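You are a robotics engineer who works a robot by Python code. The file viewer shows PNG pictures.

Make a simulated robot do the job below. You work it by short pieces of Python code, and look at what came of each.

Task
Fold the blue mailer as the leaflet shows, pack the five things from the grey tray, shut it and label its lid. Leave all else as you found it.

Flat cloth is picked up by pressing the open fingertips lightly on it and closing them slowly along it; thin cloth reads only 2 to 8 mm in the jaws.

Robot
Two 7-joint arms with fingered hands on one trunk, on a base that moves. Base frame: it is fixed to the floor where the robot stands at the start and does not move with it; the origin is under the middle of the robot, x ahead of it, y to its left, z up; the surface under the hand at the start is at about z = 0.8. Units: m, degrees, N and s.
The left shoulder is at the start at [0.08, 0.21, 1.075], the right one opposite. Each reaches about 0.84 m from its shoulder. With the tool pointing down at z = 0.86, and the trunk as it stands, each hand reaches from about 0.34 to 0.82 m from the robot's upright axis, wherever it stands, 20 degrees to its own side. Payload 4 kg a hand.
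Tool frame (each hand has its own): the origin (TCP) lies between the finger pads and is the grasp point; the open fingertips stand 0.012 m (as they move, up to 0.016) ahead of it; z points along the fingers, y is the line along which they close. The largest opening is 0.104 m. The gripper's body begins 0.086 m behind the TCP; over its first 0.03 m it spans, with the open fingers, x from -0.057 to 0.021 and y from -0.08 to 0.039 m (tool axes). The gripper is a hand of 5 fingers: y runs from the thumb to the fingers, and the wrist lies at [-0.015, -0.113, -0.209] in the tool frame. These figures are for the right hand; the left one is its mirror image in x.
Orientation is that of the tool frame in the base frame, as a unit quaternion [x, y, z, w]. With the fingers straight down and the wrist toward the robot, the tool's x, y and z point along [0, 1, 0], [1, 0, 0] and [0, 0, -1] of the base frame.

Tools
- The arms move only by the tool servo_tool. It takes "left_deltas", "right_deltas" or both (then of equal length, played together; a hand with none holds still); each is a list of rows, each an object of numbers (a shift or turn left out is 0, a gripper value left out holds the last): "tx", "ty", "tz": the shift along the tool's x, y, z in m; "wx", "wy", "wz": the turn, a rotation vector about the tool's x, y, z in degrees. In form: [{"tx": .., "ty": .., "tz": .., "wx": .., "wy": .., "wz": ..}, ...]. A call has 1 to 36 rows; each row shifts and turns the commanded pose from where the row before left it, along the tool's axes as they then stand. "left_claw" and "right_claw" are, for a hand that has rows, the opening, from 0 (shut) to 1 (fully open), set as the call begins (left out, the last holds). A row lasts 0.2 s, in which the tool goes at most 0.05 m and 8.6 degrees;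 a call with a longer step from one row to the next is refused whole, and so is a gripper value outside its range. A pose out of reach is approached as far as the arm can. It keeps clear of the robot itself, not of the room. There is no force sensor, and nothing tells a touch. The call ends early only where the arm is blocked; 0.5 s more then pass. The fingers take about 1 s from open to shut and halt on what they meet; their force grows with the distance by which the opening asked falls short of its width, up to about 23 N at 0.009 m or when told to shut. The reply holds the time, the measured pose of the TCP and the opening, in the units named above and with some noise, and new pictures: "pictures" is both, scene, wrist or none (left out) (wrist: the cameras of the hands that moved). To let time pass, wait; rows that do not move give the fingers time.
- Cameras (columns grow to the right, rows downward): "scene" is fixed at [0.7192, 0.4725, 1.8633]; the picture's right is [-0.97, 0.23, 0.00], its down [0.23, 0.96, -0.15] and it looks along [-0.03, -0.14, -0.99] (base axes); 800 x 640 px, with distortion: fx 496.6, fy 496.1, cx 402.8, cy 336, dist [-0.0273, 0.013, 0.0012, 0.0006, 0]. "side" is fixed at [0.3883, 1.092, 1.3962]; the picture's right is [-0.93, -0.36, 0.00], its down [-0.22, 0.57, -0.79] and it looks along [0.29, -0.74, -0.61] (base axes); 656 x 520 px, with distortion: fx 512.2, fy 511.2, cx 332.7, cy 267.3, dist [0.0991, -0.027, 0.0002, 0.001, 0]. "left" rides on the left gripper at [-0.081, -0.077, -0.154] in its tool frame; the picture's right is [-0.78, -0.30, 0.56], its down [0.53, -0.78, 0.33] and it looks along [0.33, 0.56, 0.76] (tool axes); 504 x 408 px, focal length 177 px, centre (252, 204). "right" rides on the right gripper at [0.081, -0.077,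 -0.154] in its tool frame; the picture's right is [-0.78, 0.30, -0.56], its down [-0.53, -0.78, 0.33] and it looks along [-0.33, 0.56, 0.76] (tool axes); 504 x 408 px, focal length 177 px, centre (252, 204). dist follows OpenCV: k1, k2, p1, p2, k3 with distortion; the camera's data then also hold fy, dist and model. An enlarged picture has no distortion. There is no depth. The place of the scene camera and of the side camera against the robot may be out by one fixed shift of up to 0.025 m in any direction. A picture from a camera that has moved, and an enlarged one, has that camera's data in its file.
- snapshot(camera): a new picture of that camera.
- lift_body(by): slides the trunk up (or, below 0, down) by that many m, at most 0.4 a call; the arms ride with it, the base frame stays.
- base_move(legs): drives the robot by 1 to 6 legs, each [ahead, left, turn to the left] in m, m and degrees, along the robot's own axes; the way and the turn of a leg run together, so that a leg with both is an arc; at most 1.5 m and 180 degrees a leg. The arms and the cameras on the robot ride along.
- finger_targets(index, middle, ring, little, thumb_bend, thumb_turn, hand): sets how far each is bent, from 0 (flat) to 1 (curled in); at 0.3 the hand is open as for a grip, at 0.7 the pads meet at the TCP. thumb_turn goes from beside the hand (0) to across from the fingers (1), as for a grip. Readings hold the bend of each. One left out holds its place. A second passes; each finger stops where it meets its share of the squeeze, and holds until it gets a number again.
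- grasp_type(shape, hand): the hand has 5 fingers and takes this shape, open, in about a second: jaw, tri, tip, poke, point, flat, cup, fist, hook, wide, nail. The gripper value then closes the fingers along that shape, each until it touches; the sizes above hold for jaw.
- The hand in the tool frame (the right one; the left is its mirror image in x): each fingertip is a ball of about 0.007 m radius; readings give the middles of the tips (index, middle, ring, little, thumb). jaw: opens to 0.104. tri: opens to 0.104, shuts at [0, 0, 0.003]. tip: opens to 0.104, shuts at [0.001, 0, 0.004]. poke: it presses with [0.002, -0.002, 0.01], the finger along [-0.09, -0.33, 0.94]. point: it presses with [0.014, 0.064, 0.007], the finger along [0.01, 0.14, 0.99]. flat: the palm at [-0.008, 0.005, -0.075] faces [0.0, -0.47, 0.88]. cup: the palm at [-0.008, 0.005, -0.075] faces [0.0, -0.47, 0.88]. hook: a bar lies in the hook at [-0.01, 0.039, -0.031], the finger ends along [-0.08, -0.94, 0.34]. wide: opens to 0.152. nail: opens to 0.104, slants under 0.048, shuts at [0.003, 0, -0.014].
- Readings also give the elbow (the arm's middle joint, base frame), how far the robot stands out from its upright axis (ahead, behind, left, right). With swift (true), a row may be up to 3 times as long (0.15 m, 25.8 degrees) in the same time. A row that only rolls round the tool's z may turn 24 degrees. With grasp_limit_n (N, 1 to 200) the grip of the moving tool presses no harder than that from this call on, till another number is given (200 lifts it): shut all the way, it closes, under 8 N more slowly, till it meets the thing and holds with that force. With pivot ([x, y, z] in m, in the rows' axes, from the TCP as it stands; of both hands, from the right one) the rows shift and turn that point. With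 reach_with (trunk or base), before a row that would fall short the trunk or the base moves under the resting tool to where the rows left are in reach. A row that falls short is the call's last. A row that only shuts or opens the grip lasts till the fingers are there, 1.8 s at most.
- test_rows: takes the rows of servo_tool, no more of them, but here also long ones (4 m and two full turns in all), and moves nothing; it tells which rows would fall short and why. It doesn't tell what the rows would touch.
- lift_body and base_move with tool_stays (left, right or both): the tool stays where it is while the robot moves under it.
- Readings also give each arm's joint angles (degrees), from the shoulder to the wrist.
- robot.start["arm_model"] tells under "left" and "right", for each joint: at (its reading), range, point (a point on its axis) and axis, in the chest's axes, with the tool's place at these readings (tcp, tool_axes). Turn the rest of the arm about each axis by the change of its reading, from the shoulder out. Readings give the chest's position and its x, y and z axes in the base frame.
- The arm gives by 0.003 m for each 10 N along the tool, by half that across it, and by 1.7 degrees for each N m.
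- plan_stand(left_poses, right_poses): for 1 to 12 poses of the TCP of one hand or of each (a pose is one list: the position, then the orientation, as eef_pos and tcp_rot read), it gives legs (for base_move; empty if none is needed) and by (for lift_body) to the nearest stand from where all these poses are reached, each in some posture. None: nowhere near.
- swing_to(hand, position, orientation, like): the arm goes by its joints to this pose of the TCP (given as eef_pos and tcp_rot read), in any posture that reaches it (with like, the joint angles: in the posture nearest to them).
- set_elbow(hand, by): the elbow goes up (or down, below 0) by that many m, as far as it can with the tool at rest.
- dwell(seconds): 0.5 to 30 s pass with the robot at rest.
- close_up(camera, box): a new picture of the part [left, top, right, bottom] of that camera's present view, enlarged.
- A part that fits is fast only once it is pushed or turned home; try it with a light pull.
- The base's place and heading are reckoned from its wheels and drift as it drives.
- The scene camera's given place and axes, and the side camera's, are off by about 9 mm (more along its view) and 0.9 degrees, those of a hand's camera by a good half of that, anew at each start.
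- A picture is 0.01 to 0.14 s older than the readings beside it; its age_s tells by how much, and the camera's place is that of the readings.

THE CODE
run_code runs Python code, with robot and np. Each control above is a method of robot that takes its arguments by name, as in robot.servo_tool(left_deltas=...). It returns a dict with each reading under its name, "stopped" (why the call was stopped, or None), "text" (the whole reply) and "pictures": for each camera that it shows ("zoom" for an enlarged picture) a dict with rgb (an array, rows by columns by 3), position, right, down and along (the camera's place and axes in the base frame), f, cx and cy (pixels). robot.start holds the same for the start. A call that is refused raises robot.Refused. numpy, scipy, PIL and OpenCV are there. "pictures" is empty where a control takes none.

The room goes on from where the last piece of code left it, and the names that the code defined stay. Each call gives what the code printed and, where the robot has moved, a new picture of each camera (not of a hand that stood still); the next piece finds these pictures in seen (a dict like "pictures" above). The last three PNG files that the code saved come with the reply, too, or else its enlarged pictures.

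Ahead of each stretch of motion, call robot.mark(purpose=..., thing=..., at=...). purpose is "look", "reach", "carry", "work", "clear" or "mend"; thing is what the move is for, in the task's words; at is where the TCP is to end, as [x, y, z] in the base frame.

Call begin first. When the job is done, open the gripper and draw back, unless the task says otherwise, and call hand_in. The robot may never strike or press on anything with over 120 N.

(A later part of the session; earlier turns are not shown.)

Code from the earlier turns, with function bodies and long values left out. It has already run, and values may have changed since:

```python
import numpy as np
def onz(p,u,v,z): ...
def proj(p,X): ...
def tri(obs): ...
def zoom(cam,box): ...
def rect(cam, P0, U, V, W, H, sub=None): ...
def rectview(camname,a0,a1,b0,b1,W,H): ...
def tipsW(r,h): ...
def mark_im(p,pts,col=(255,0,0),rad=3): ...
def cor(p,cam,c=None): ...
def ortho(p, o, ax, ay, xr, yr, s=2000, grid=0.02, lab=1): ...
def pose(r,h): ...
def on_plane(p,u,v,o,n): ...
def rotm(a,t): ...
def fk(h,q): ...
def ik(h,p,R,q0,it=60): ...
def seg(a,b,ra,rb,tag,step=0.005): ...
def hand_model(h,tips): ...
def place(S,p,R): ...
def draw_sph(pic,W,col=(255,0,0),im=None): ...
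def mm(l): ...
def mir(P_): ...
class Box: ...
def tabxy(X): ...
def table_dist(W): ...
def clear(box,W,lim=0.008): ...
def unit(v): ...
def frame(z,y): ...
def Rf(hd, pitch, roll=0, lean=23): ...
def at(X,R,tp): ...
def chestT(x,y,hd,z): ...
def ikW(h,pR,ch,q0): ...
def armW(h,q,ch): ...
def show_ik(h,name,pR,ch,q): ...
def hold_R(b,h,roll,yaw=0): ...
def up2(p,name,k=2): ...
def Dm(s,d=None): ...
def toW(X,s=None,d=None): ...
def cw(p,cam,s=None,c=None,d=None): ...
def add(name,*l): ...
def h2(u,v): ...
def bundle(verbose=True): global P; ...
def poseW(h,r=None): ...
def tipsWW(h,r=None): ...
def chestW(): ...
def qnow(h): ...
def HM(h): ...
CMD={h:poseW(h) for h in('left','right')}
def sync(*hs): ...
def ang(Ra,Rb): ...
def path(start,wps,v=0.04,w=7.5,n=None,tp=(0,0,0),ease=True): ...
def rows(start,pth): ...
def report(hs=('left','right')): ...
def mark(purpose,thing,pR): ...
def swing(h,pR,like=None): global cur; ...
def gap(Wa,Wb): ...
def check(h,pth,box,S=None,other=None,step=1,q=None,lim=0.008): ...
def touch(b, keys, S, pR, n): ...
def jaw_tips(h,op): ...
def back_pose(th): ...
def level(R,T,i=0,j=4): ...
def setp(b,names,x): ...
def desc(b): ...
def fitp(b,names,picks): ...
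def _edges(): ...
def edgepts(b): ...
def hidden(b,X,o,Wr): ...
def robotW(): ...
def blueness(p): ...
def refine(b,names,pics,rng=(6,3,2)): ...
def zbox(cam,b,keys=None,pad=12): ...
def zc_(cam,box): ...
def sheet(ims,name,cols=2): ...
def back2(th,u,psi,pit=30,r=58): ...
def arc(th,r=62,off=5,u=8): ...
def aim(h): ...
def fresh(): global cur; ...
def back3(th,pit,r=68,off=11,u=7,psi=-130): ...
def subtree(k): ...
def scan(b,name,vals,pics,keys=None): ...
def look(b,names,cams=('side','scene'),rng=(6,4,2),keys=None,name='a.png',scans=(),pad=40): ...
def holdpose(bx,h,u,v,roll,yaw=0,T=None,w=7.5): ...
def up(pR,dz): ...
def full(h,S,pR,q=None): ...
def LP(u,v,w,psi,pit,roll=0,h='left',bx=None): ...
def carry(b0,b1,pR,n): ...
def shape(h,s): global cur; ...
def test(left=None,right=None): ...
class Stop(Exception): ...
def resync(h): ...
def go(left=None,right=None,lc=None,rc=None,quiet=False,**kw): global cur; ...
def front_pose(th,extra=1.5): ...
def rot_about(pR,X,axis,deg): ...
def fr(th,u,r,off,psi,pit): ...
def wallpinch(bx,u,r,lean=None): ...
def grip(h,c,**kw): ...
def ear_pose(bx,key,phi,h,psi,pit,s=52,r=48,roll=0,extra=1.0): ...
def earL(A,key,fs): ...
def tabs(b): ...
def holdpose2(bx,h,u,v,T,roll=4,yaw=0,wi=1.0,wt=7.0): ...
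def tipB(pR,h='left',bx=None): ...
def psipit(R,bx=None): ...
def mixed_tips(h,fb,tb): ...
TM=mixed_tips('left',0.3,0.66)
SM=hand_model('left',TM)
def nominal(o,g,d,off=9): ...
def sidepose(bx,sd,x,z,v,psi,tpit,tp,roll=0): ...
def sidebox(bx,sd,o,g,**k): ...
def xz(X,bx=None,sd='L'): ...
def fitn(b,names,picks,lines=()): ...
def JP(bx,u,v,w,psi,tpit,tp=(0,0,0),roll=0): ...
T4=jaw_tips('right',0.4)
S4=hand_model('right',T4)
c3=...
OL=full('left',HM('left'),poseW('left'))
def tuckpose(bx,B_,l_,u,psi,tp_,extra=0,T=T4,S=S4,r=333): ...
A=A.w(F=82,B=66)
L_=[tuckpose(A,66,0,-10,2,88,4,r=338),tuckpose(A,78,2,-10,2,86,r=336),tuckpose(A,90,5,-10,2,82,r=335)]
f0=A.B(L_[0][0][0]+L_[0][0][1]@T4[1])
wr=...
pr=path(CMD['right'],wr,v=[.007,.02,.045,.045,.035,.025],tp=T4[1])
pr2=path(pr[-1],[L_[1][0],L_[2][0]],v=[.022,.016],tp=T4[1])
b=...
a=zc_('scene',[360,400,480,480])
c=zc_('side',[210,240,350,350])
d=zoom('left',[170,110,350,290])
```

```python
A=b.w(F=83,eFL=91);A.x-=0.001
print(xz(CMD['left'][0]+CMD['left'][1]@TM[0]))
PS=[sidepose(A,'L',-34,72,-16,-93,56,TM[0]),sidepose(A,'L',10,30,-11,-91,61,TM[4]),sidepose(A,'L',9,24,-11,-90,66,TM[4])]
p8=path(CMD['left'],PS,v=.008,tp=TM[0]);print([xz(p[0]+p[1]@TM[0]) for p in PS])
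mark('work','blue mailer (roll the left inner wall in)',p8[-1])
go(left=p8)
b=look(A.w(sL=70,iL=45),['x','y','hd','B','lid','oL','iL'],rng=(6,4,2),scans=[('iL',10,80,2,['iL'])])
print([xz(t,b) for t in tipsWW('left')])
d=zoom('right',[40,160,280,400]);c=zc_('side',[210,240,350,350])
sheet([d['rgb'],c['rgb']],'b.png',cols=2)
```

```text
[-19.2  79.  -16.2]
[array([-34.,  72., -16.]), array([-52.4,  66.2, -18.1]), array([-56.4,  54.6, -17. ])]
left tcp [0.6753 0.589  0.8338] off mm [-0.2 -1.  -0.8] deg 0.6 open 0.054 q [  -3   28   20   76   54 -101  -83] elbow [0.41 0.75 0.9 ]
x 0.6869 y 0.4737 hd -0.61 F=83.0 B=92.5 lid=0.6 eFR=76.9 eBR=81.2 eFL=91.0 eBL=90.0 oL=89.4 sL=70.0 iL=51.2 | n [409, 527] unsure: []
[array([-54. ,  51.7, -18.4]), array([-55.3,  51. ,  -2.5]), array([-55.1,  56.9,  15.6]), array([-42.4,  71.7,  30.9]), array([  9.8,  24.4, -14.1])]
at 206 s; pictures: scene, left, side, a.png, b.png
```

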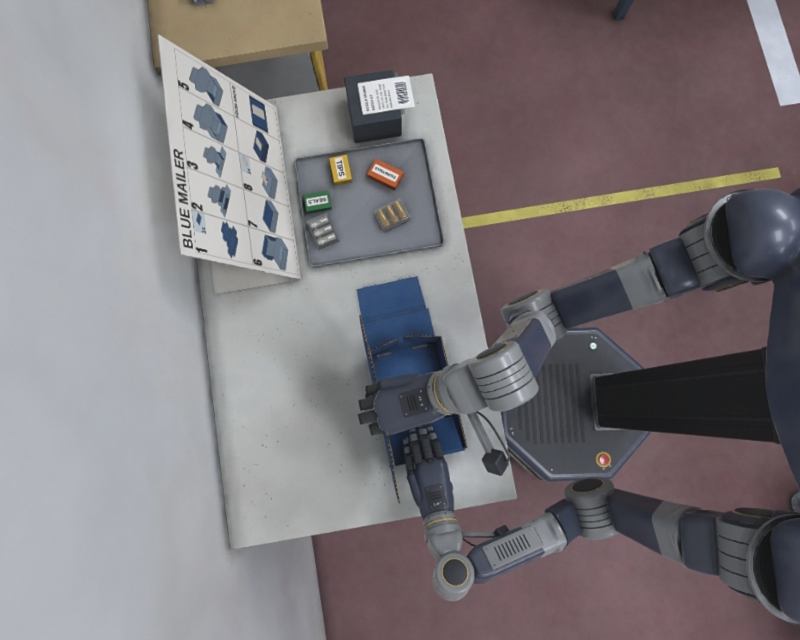

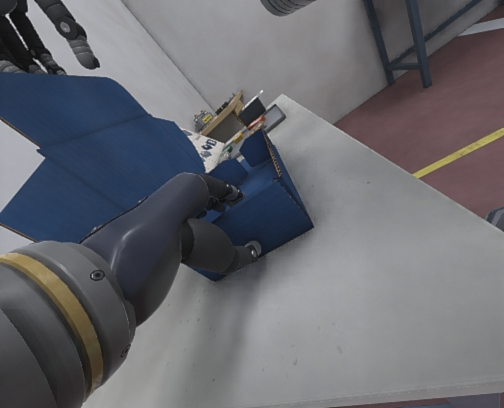

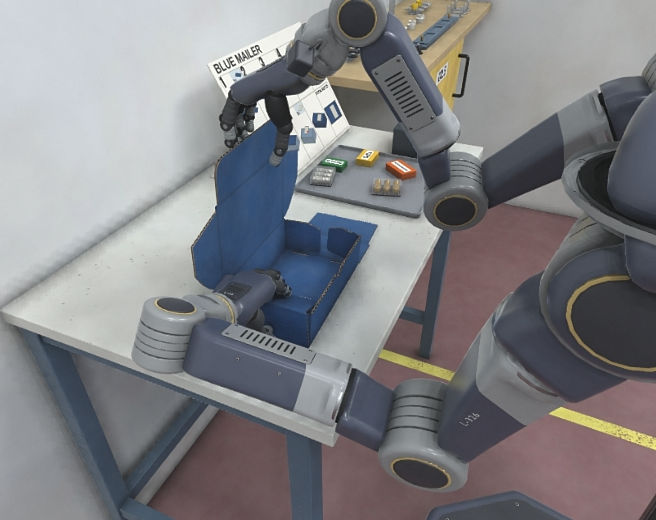

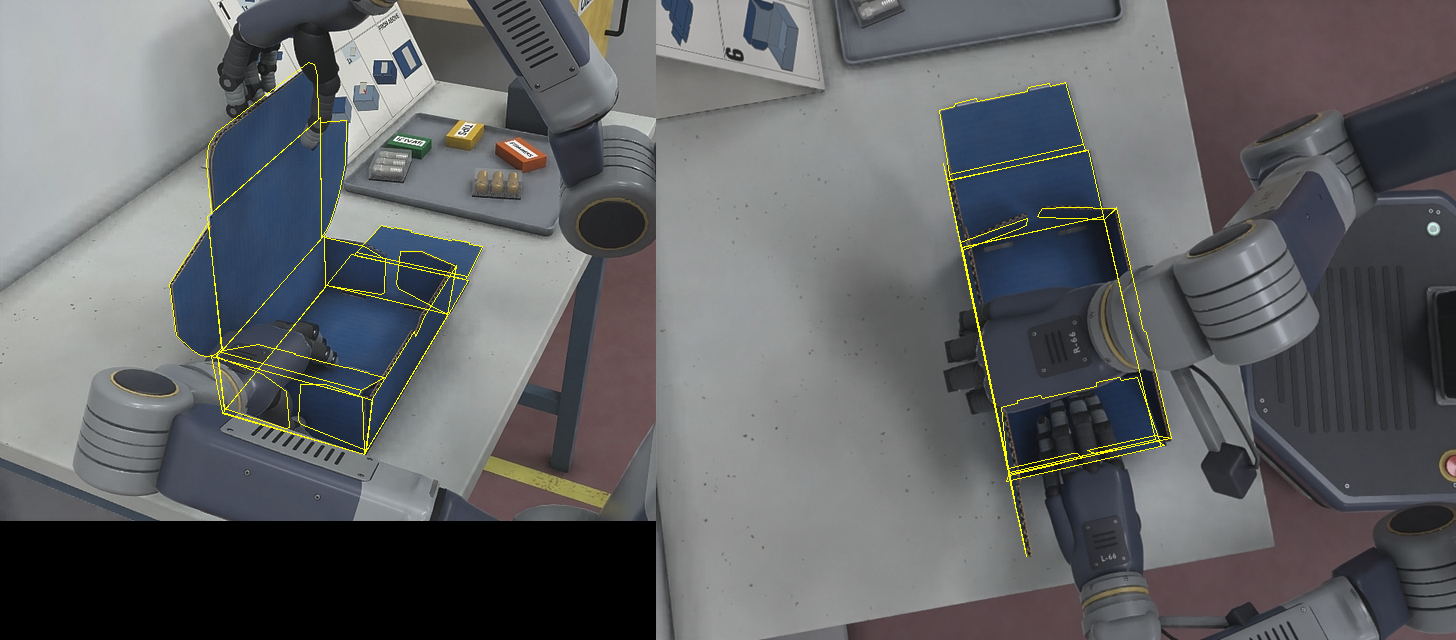

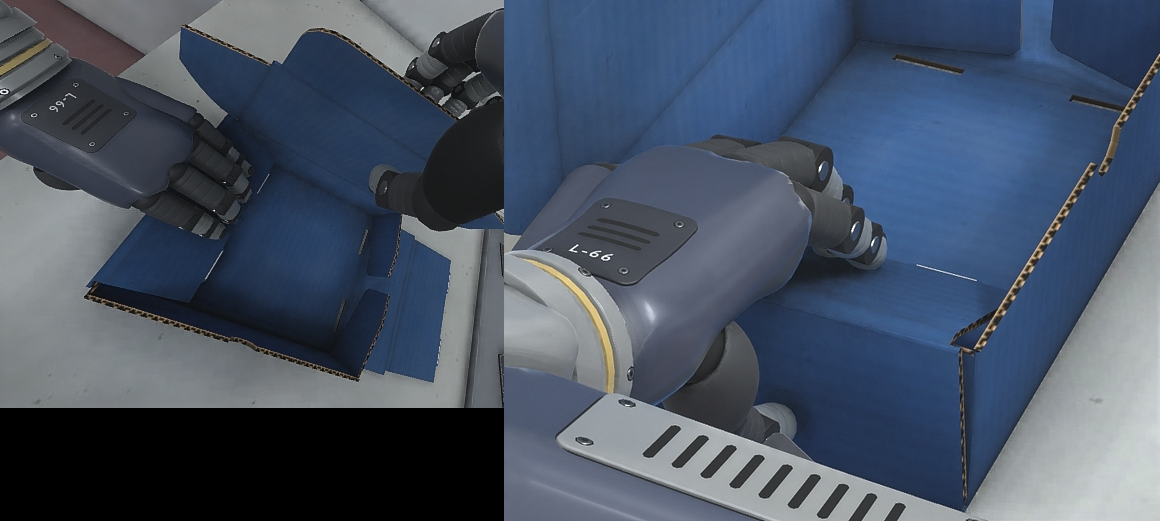

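```python
A=b
mark('work','blue mailer (press the left inner wall out against the ears)',CMD['left'])
cur=robot.finger_targets(index=0.72,middle=0.72,ring=0.72,little=0.6,thumb_bend=0.68,hand='left')
print(cur['text'][:700])
print([xz(t,A) for t in tipsWW('left')])
d=zoom('right',[40,190,240,390]);c=zc_('side',[210,240,350,350]);a=zc_('scene',[370,400,480,480])
sheet([d['rgb'],c['rgb'],a['rgb']],'b.png',cols=2)
```

```text
t: 207.5
left_eef_pos: [0.6832, 0.5955, 0.8332]
left_tcp_rot: [0.978, -0.008, -0.002, 0.21]
left_opening: 0.0447
left_shape: fingers
left_bend: [0.33, 0.51, 0.52, 0.52, 0.69, 1.0]
left_fingertips: [[-0.0075, 0.0538, 0.0039], [0.0158, 0.0311, 0.0043], [0.0343, 0.0287, 0.0028], [0.0469, 0.0312, -0.0107], [-0.0013, -0.0049, 0.0009]]
left_joint angles: [-2.9, 27.7, 20.2, 75.6, 53.2, -101.4, -83.1]
left_elbow: [0.4103, 0.7533, 0.9003]
right_eef_pos: [0.732, 0.5028, 1.0667]
right_tcp_rot: [0.695, 0.716, 0.05, 0.047]
right_opening: 0.0406
right_shape: jaw
right_bend: [0.53, 0.54, 0.54, 0.54, 0.54, 1.0]
right_fingertips: [[0.006, 0.0281, 0.0042], [-0.0113, 0.0282, 0.0035], [-0.028, 0.0273, 0.0002], 
[array([-50.5,  50.4, -19.5]), array([-30.1,  40.7,   3.9]), array([-27.4,  41.1,  22.4]), array([-24.2,  54.4,  35.1]), array([  4.2,  29.1, -13. ])]
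at 208 s; pictures: scene, left, side, b.png
```

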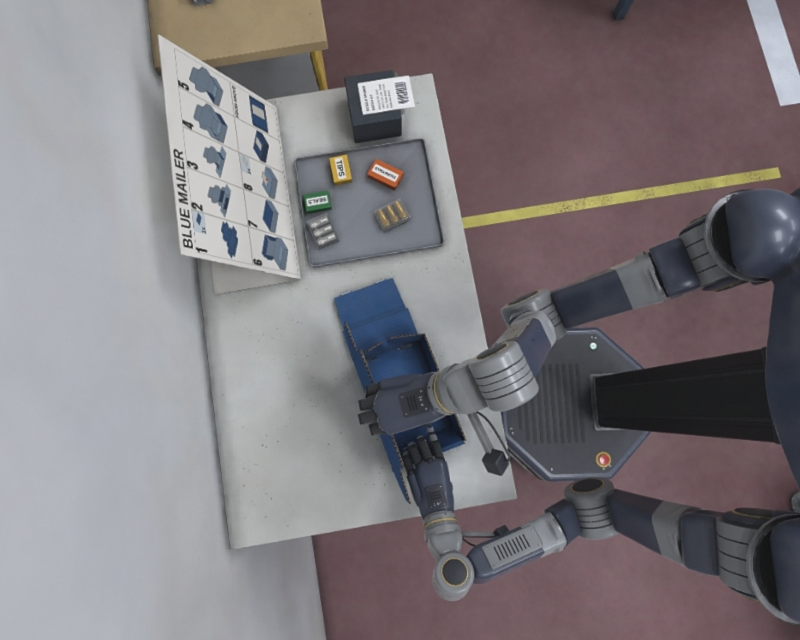

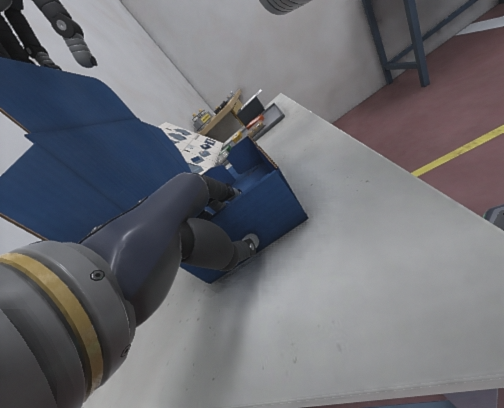

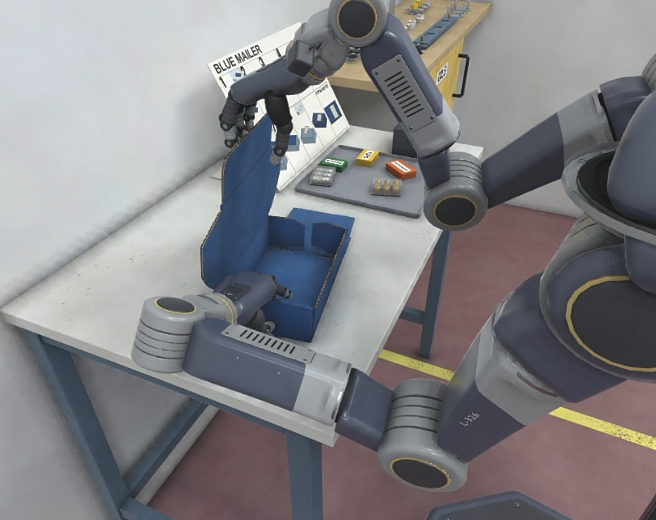

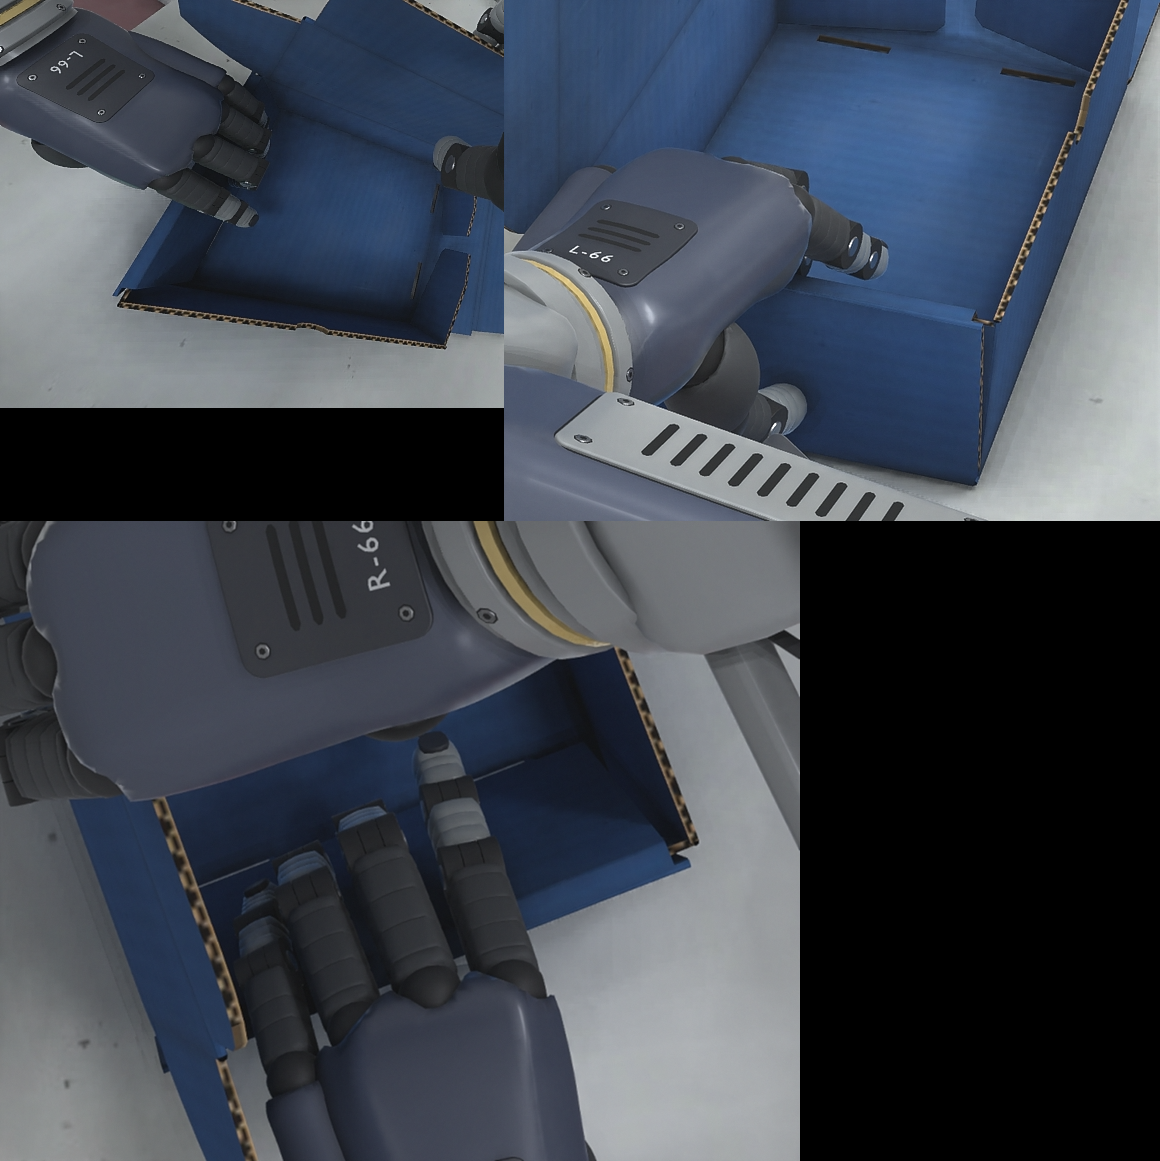

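```python
cur=robot.finger_targets(index=0.72,hand='left')
print(cur['text'][:420])
print([xz(t,A) for t in tipsWW('left')])
d=zoom('right',[40,190,240,390]);c=zc_('side',[210,240,350,350]);a=zc_('scene',[370,400,480,480])
sheet([d['rgb'],c['rgb'],a['rgb']],'b.png',cols=2)
```

```text
t: 208.9
left_eef_pos: [0.6834, 0.5941, 0.8359]
left_tcp_rot: [0.978, -0.008, -0.002, 0.21]
left_opening: 0.0223
left_shape: fingers
left_bend: [0.53, 0.59, 0.6, 0.61, 0.68, 1.0]
left_fingertips: [[-0.0085, 0.0257, 0.0064], [0.0162, 0.0218, 0.0017], [0.0316, 0.0192, 0.0011], [0.0431, 0.022, -0.0127], [-0.0009, -0.011, 0.0034]]
left_joint angles: [-3.0, 27.7, 20.2, 75.7, 53.2, -101.3, -82.9]
left_elbow: [0.4103, 0.753
[array([-27.3,  39.3, -20.1]), array([-21.9,  42. ,   4.6]), array([-19.4,  41.5,  20. ]), array([-16.3,  55.2,  31.5]), array([  7.4,  27. , -12.4])]
at 209 s; pictures: scene, left, side, b.png
```

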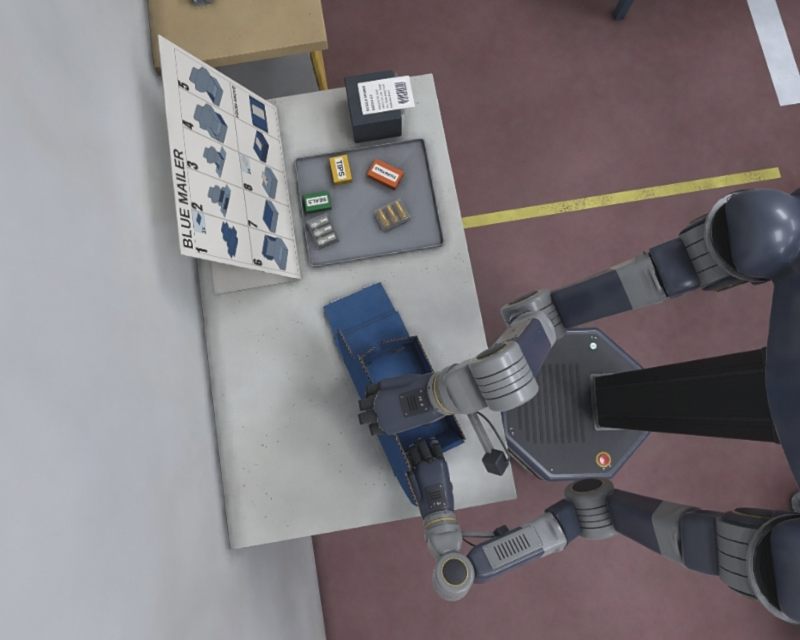

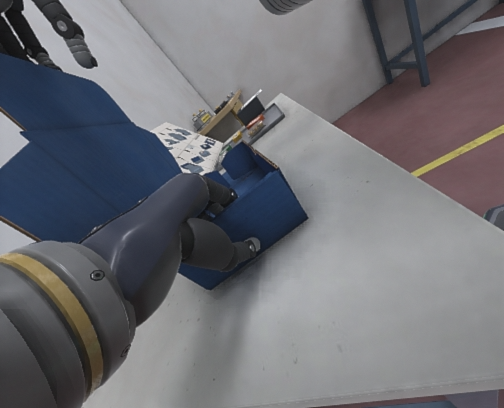

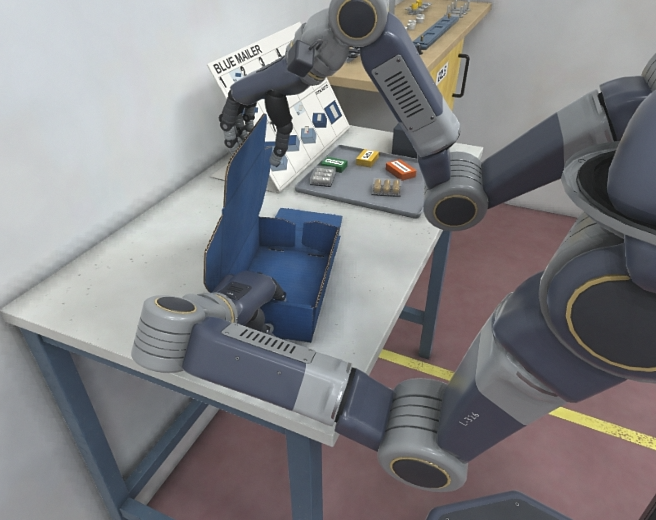

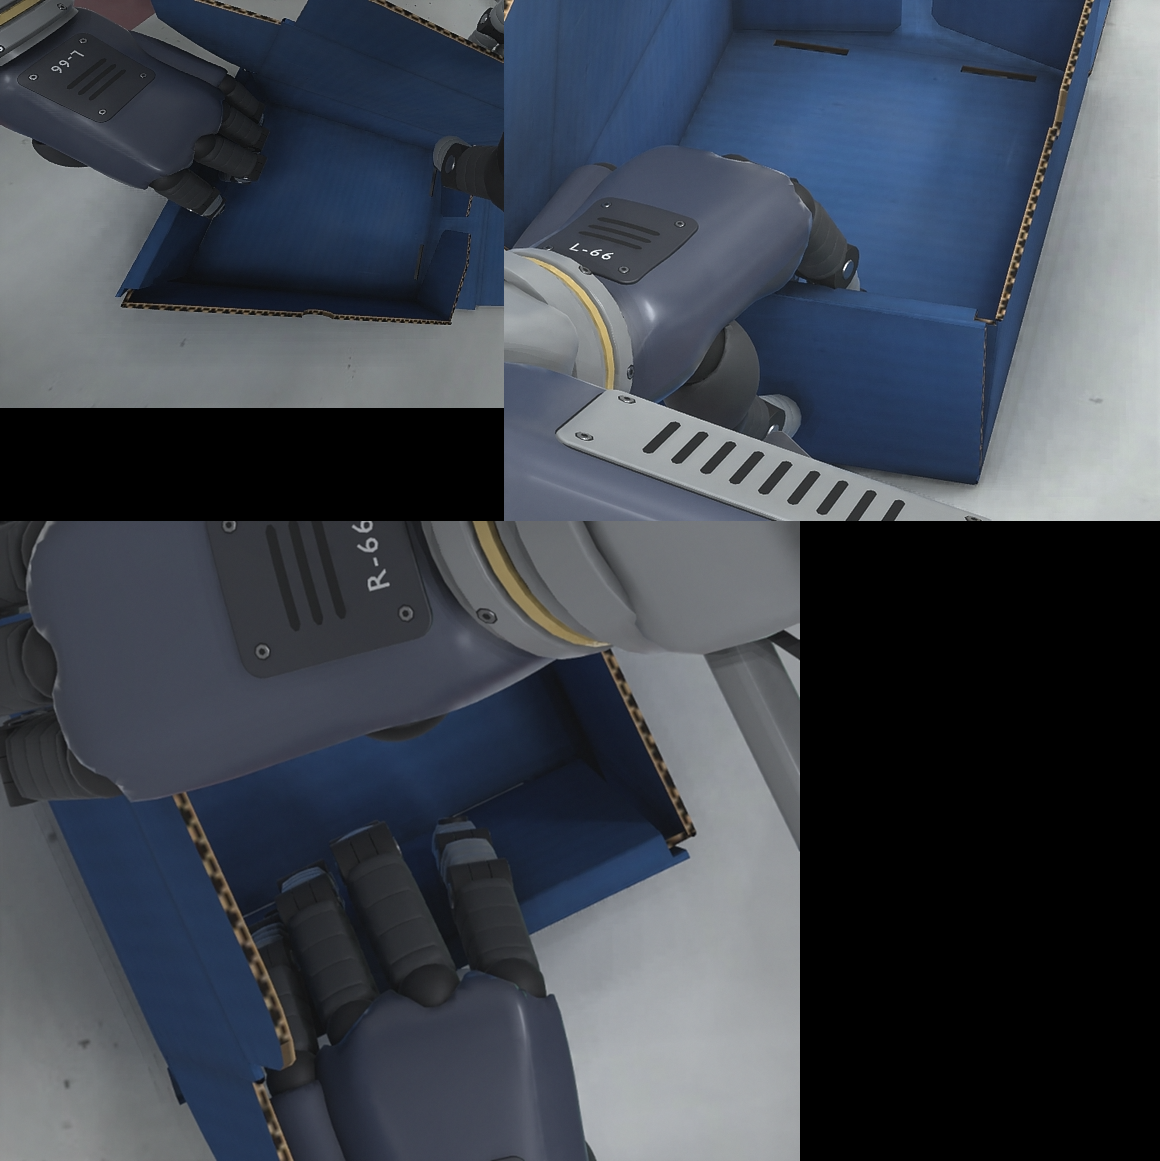

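```python
cur=robot.dwell(seconds=1.0)
print(cur['text'][:420])
print([xz(t,A) for t in tipsWW('left')])
d=zoom('right',[70,240,190,360]);c=zc_('side',[210,240,350,350]);a=zc_('scene',[370,400,480,480])
sheet([d['rgb'],c['rgb'],a['rgb']],'b.png',cols=2)
```

```text
t: 209.9
left_eef_pos: [0.683, 0.5959, 0.8349]
left_tcp_rot: [0.978, -0.009, -0.001, 0.208]
left_opening: 0.0203
left_shape: fingers
left_bend: [0.58, 0.63, 0.63, 0.61, 0.68, 1.0]
left_fingertips: [[-0.0081, 0.0201, 0.0055], [0.016, 0.0177, 0.0016], [0.0309, 0.0164, 0.0003], [0.0443, 0.0219, -0.0124], [-0.0001, -0.0145, 0.0055]]
left_joint angles: [-2.9, 27.8, 20.2, 75.7, 53.0, -101.5, -82.9]
left_elbow: [0.4095, 0.7
[array([-20. ,  36.7, -20.2]), array([-16.4,  39.4,   4. ]), array([-14.8,  40.1,  18.9]), array([-14.7,  53.9,  32.2]), array([ 11.5,  22.7, -11.9])]
at 210 s; pictures: scene, side, b.png
```

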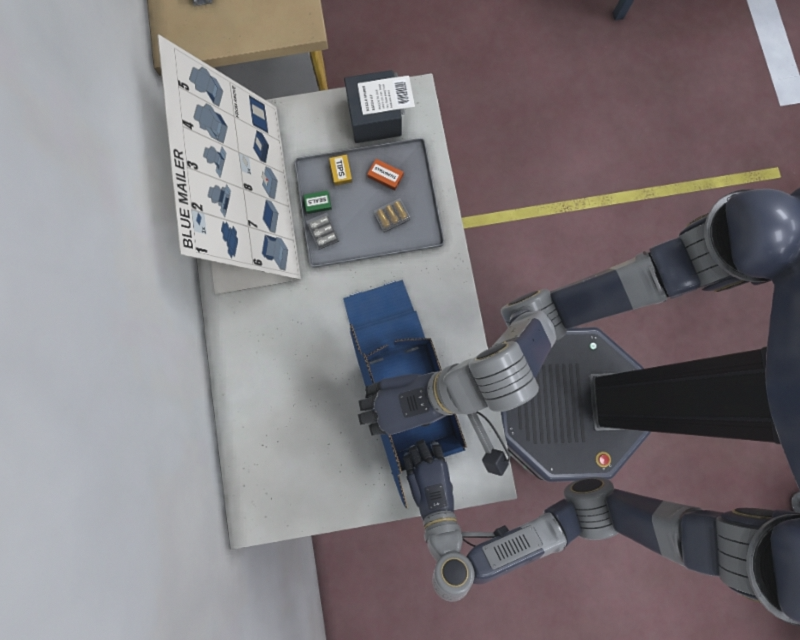

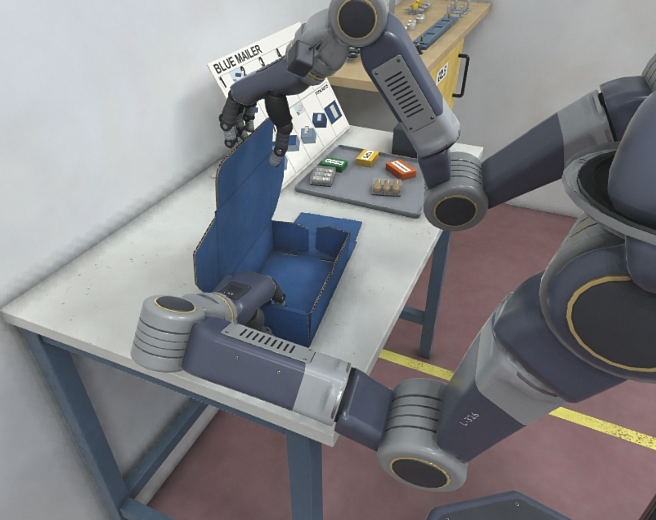

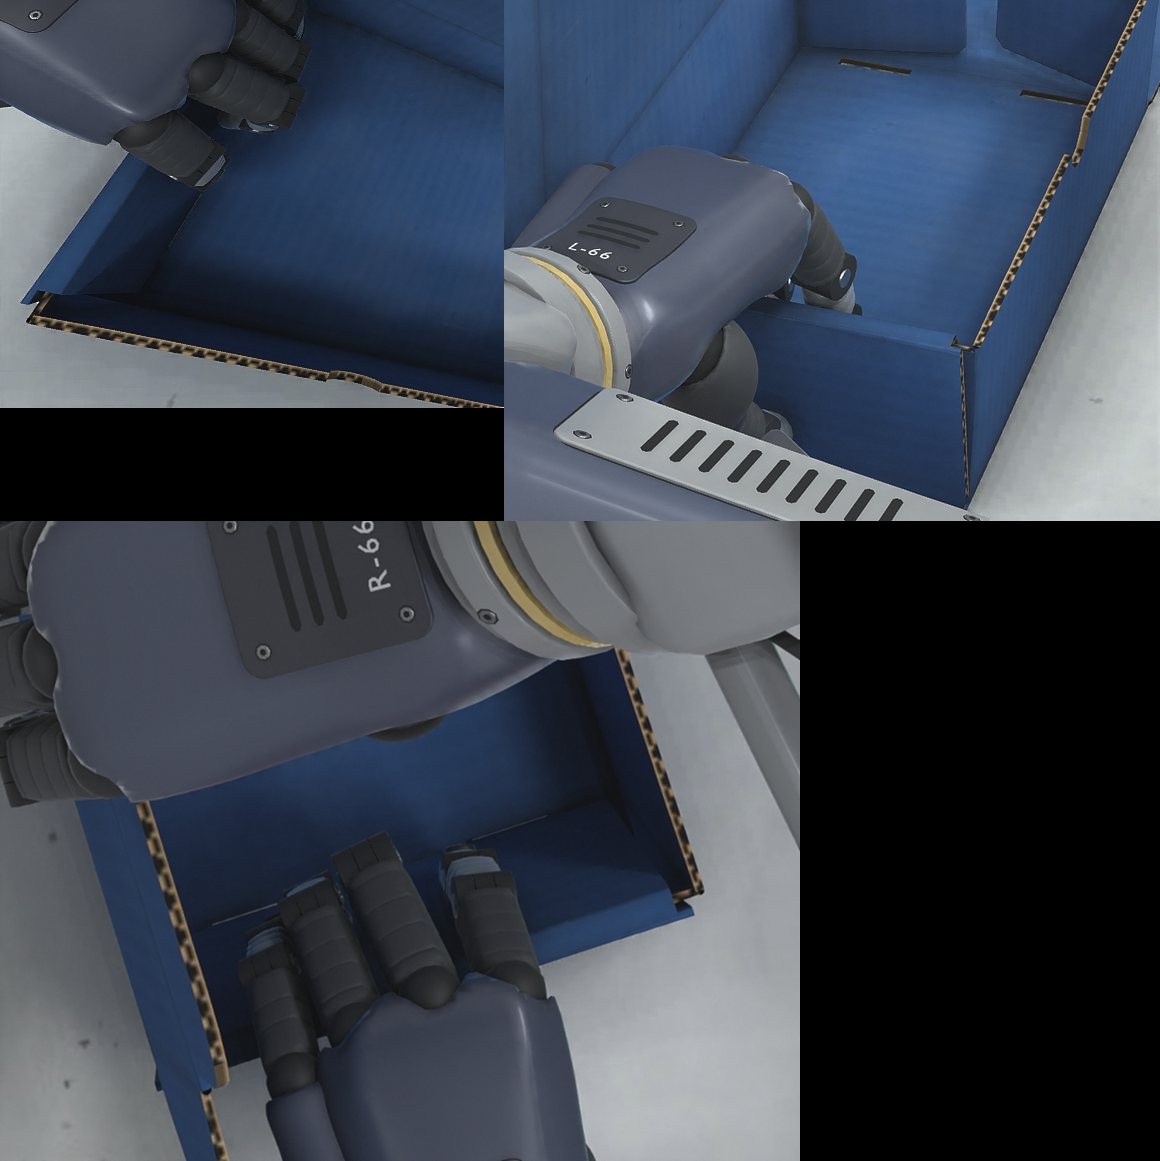

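```python
b=look(setp(A.w(sL=90,iL=76),['x','y','hd'],[5,5,3.5]),['x','y','hd','B','lid','F'],rng=(8,5,3,2))
a=zc_('scene',[410,420,475,472]);d=zc_('right',[60,280,140,345]);c=zc_('side',[285,295,330,340])
sheet([a['rgb'],b.draw(a),d['rgb'],b.draw(d),c['rgb'],b.draw(c)],'b.png',cols=2)
print([xz(t,b) for t in tipsWW('left')])
```

```text
x 0.6923 y 0.4779 hd 1.60 F=88.6 B=94.2 lid=-1.2 eFR=76.9 eBR=81.2 eFL=91.0 eBL=90.0 oL=89.4 sL=90.0 iL=76.0 | n [241, 423] unsure: []
[array([-23.4,  36.7, -22. ]), array([-20.7,  39.4,   2.2]), array([-19.7,  40.1,  17.2]), array([-20.1,  53.9,  30.6]), array([  7.8,  22.7, -12.6])]
at 210 s; pictures: a.png, b.png
```

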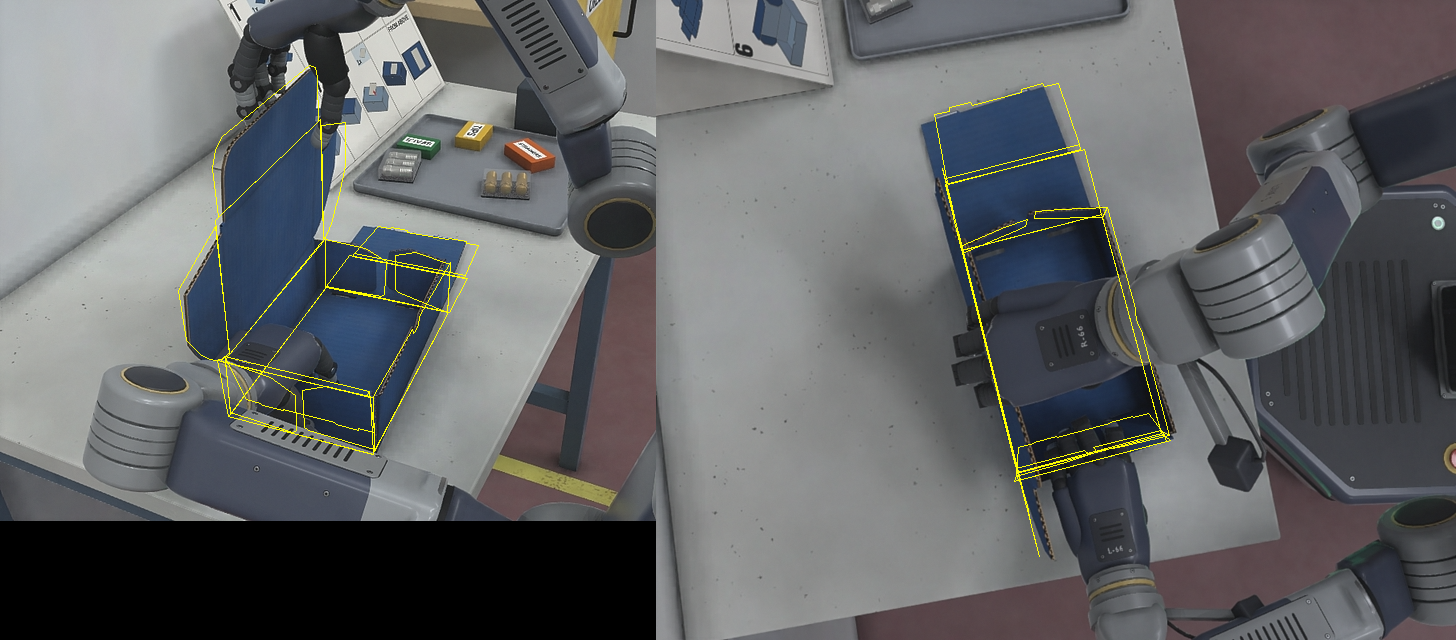

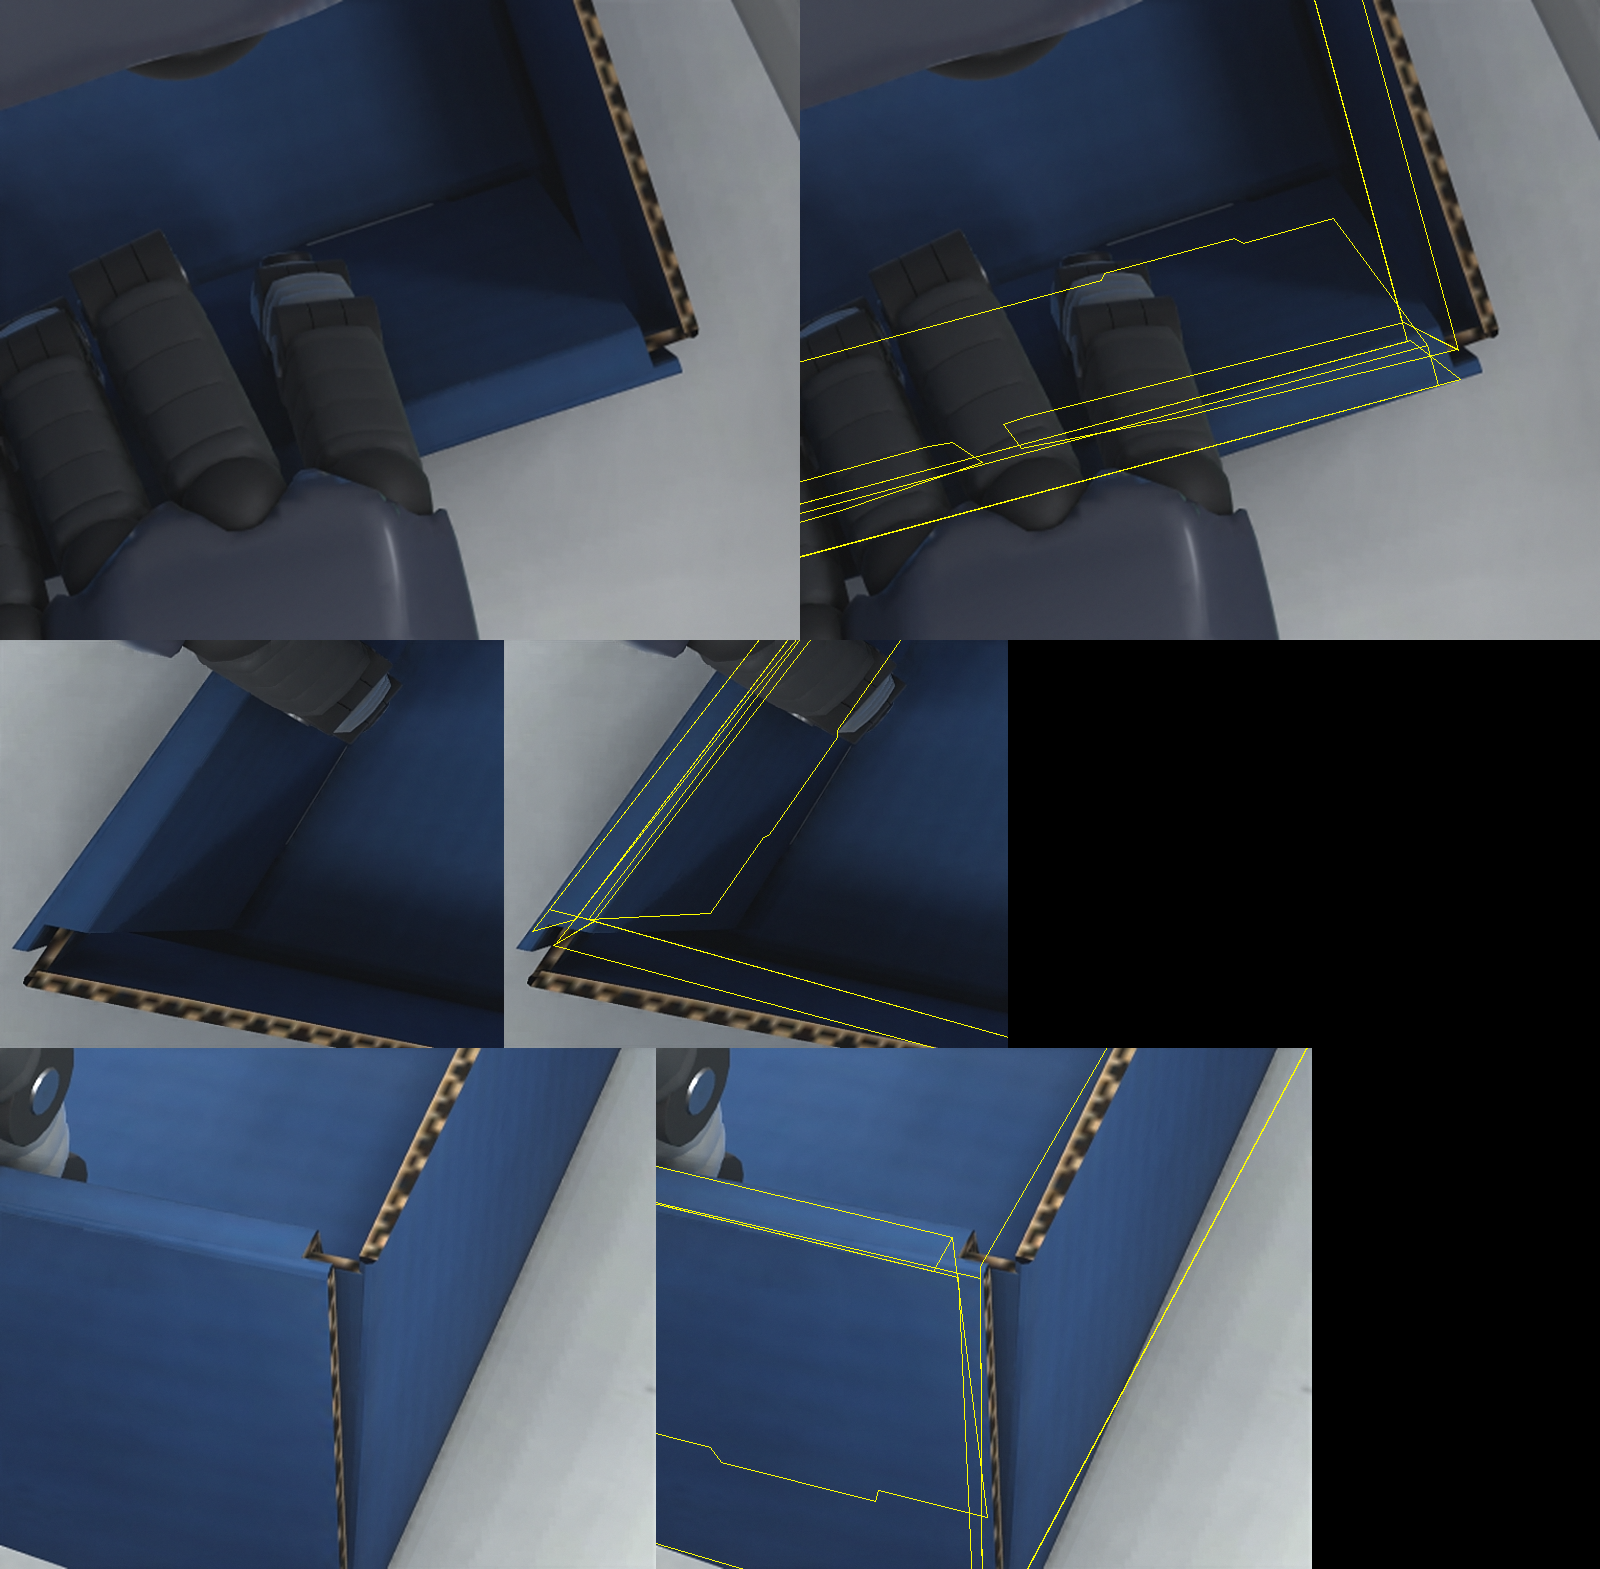

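```python
b=fitn(b.w(F=83,B=91,lid=3),['x','y','hd','F','iL'],[(PICS[1],'iR',263.5,68,0,921-656,124),(PICS[1],'iR',263.5,-68,0,1046-656,86),(a,'F',-112.5,-145,0,690,333),(a,'oL',-187.5,-75.5,0,680,366),(a,'iL',-263.5,-68,-1.5,535,178),(PICS[0],'base',-116,-75,0,373,456)])
b=refine(b,['x','y','hd','F','B','lid'],PICS,rng=(3,2));A=b
sheet([b.draw(p) for p in PICS],'a.png')
print([xz(t,b) for t in tipsWW('left')],xz(A.pt('iL',-267,0)))
TL=np.array(cur['left_fingertips']);SL=hand_model('left',TL)
X4=CMD['left'][0]+CMD['left'][1]@TL[4];print(xz(X4),psipit(CMD['left'][1]))
ps_=psipit(CMD['left'][1])[0];x4=xz(X4)
for tp_,z in[(75,18),(84,13)]:
    p=sidepose(A,'L',x4[0],z,x4[2],ps_,tp_,TL[4]);print([xz(p[0]+p[1]@t) for t in TL])
    check('left',[p],A.w(iL=90),SL,full('right',HM('right'),poseW('right')),lim=.012)
```

```text
x 0.6947 y 0.4808 hd 4.34 F=86.4 B=91.0 lid=3.0 eFR=76.9 eBR=81.2 eFL=91.0 eBL=90.0 oL=89.4 sL=90.0 iL=72.0 res mm [ 1.8 -0.1 -0.9  0.5  0.1  0.2 -0.5  0.5 -0.3  0.1  2.8 -1.4]
x 0.6967 y 0.4801 hd 4.56 F=87.9 B=92.7 lid=0.9 eFR=76.9 eBR=81.2 eFL=91.0 eBL=90.0 oL=89.4 sL=90.0 iL=72.0 | n [350, 643] unsure: []
[array([-24.2,  36.7, -21.7]), array([-22.7,  39.4,   2.7]), array([-22.5,  40.1,  17.7]), array([-23.6,  53.9,  31. ]), array([  6.5,  22.7, -10.6])] [-29.    2.4  -0. ]
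[  6.3  22.4 -11.5] (np.float64(-95.1), np.float64(43.0))
[array([-26.3,  27. , -22.4]), array([-25.1,  30.1,   1.9]), array([-24.8,  31. ,  16.8]), array([-28.1,  44.7,  30. ]), array([  6.3,  18. , -11.5])]
0 [  -3   29   15   78   46 -101  -78]  thumb-oL:-3.4 thumb-eFL:1.4 thumb-iL:3.1 index-iL:8.2 index-sL:9.1 thumb-eBL:9.2 thumb-base:9.7 (145, 'middle', 'thumb')
[array([-27.3,  16.6, -22.5]), array([-26.6,  20.2,   1.7]), array([-26.5,  21.4,  16.7]), array([-31.8,  34.6,  29.7]), array([  6.3,  13. , -11.5])]
0 [  -5   30   11   79   38 -101  -75]  thumb-oL:-3.3 thumb-eFL:1.4 thumb-iL:3.2 thumb-base:5.1 thumb-table:6.5 thumb-sL:7.4 itip-base:7.9 (146, 'palm', 'thumb')
at 210 s; pictures: a.png
```

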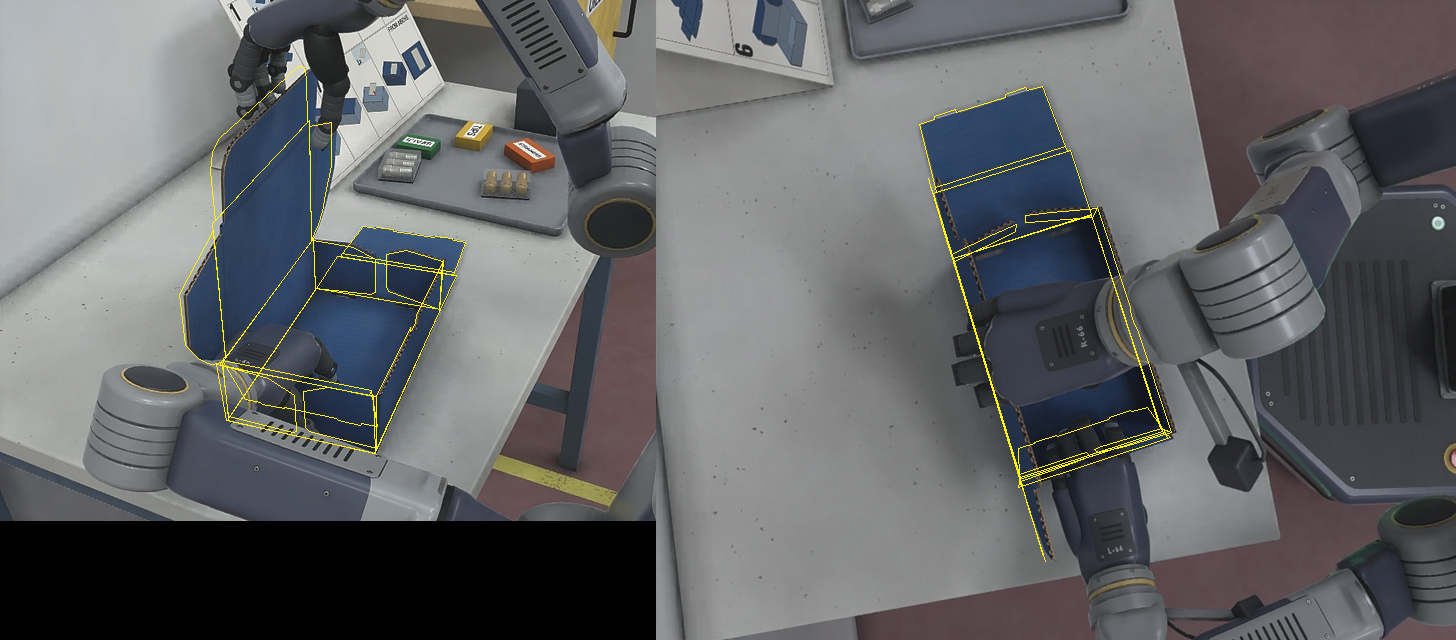

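```python
p9=path(CMD['left'],[sidepose(A,'L',x4[0],12.5,x4[2],ps_+2,84,TL[4])],n=6,tp=TL[4])
mark('work','blue mailer (press the left inner wall out against the ears)',p9[-1])
go(left=p9+[p9[-1]]*3)
print(cur['text'][:420])
print([xz(t,A) for t in tipsWW('left')])
a=zc_('scene',[370,405,480,485]);d=zc_('right',[60,240,190,360]);c=zc_('side',[285,295,330,340])
sheet([a['rgb'],d['rgb'],c['rgb']],'b.png',cols=2)
```

```text
left tcp [0.677  0.5845 0.8293] off mm [ 1.1 -2.7  8.5] deg 1.2 open 0.0208 q [  -6   30   13   81   38 -100  -73] elbow [0.42 0.75 0.9 ]
t: 212.2
left_eef_pos: [0.6838, 0.5901, 0.8293]
left_tcp_rot: [0.998, 0.01, 0.007, 0.06]
left_opening: 0.0208
left_shape: fingers
left_bend: [0.59, 0.65, 0.65, 0.61, 0.65, 1.0]
left_fingertips: [[-0.0081, 0.0201, 0.0055], [0.0155, 0.0159, -0.0003], [0.0314, 0.0136, -0.0003], [0.0438, 0.0217, -0.0116], [0.0012, -0.0166, 0.0029]]
left_joint angles: [-6.2, 29.7, 13.0, 80.9, 37.8, -100.3, -73.0]
left_elbow: [0.4194, 0.74
[array([-30.4,  24.8, -20.5]), array([-26.9,  30.4,   3.3]), array([-25.6,  30.3,  19.3]), array([-32.9,  42.7,  31.1]), array([ 5.7, 23.1, -9.1])]
at 212 s; pictures: scene, left, side, b.png
```

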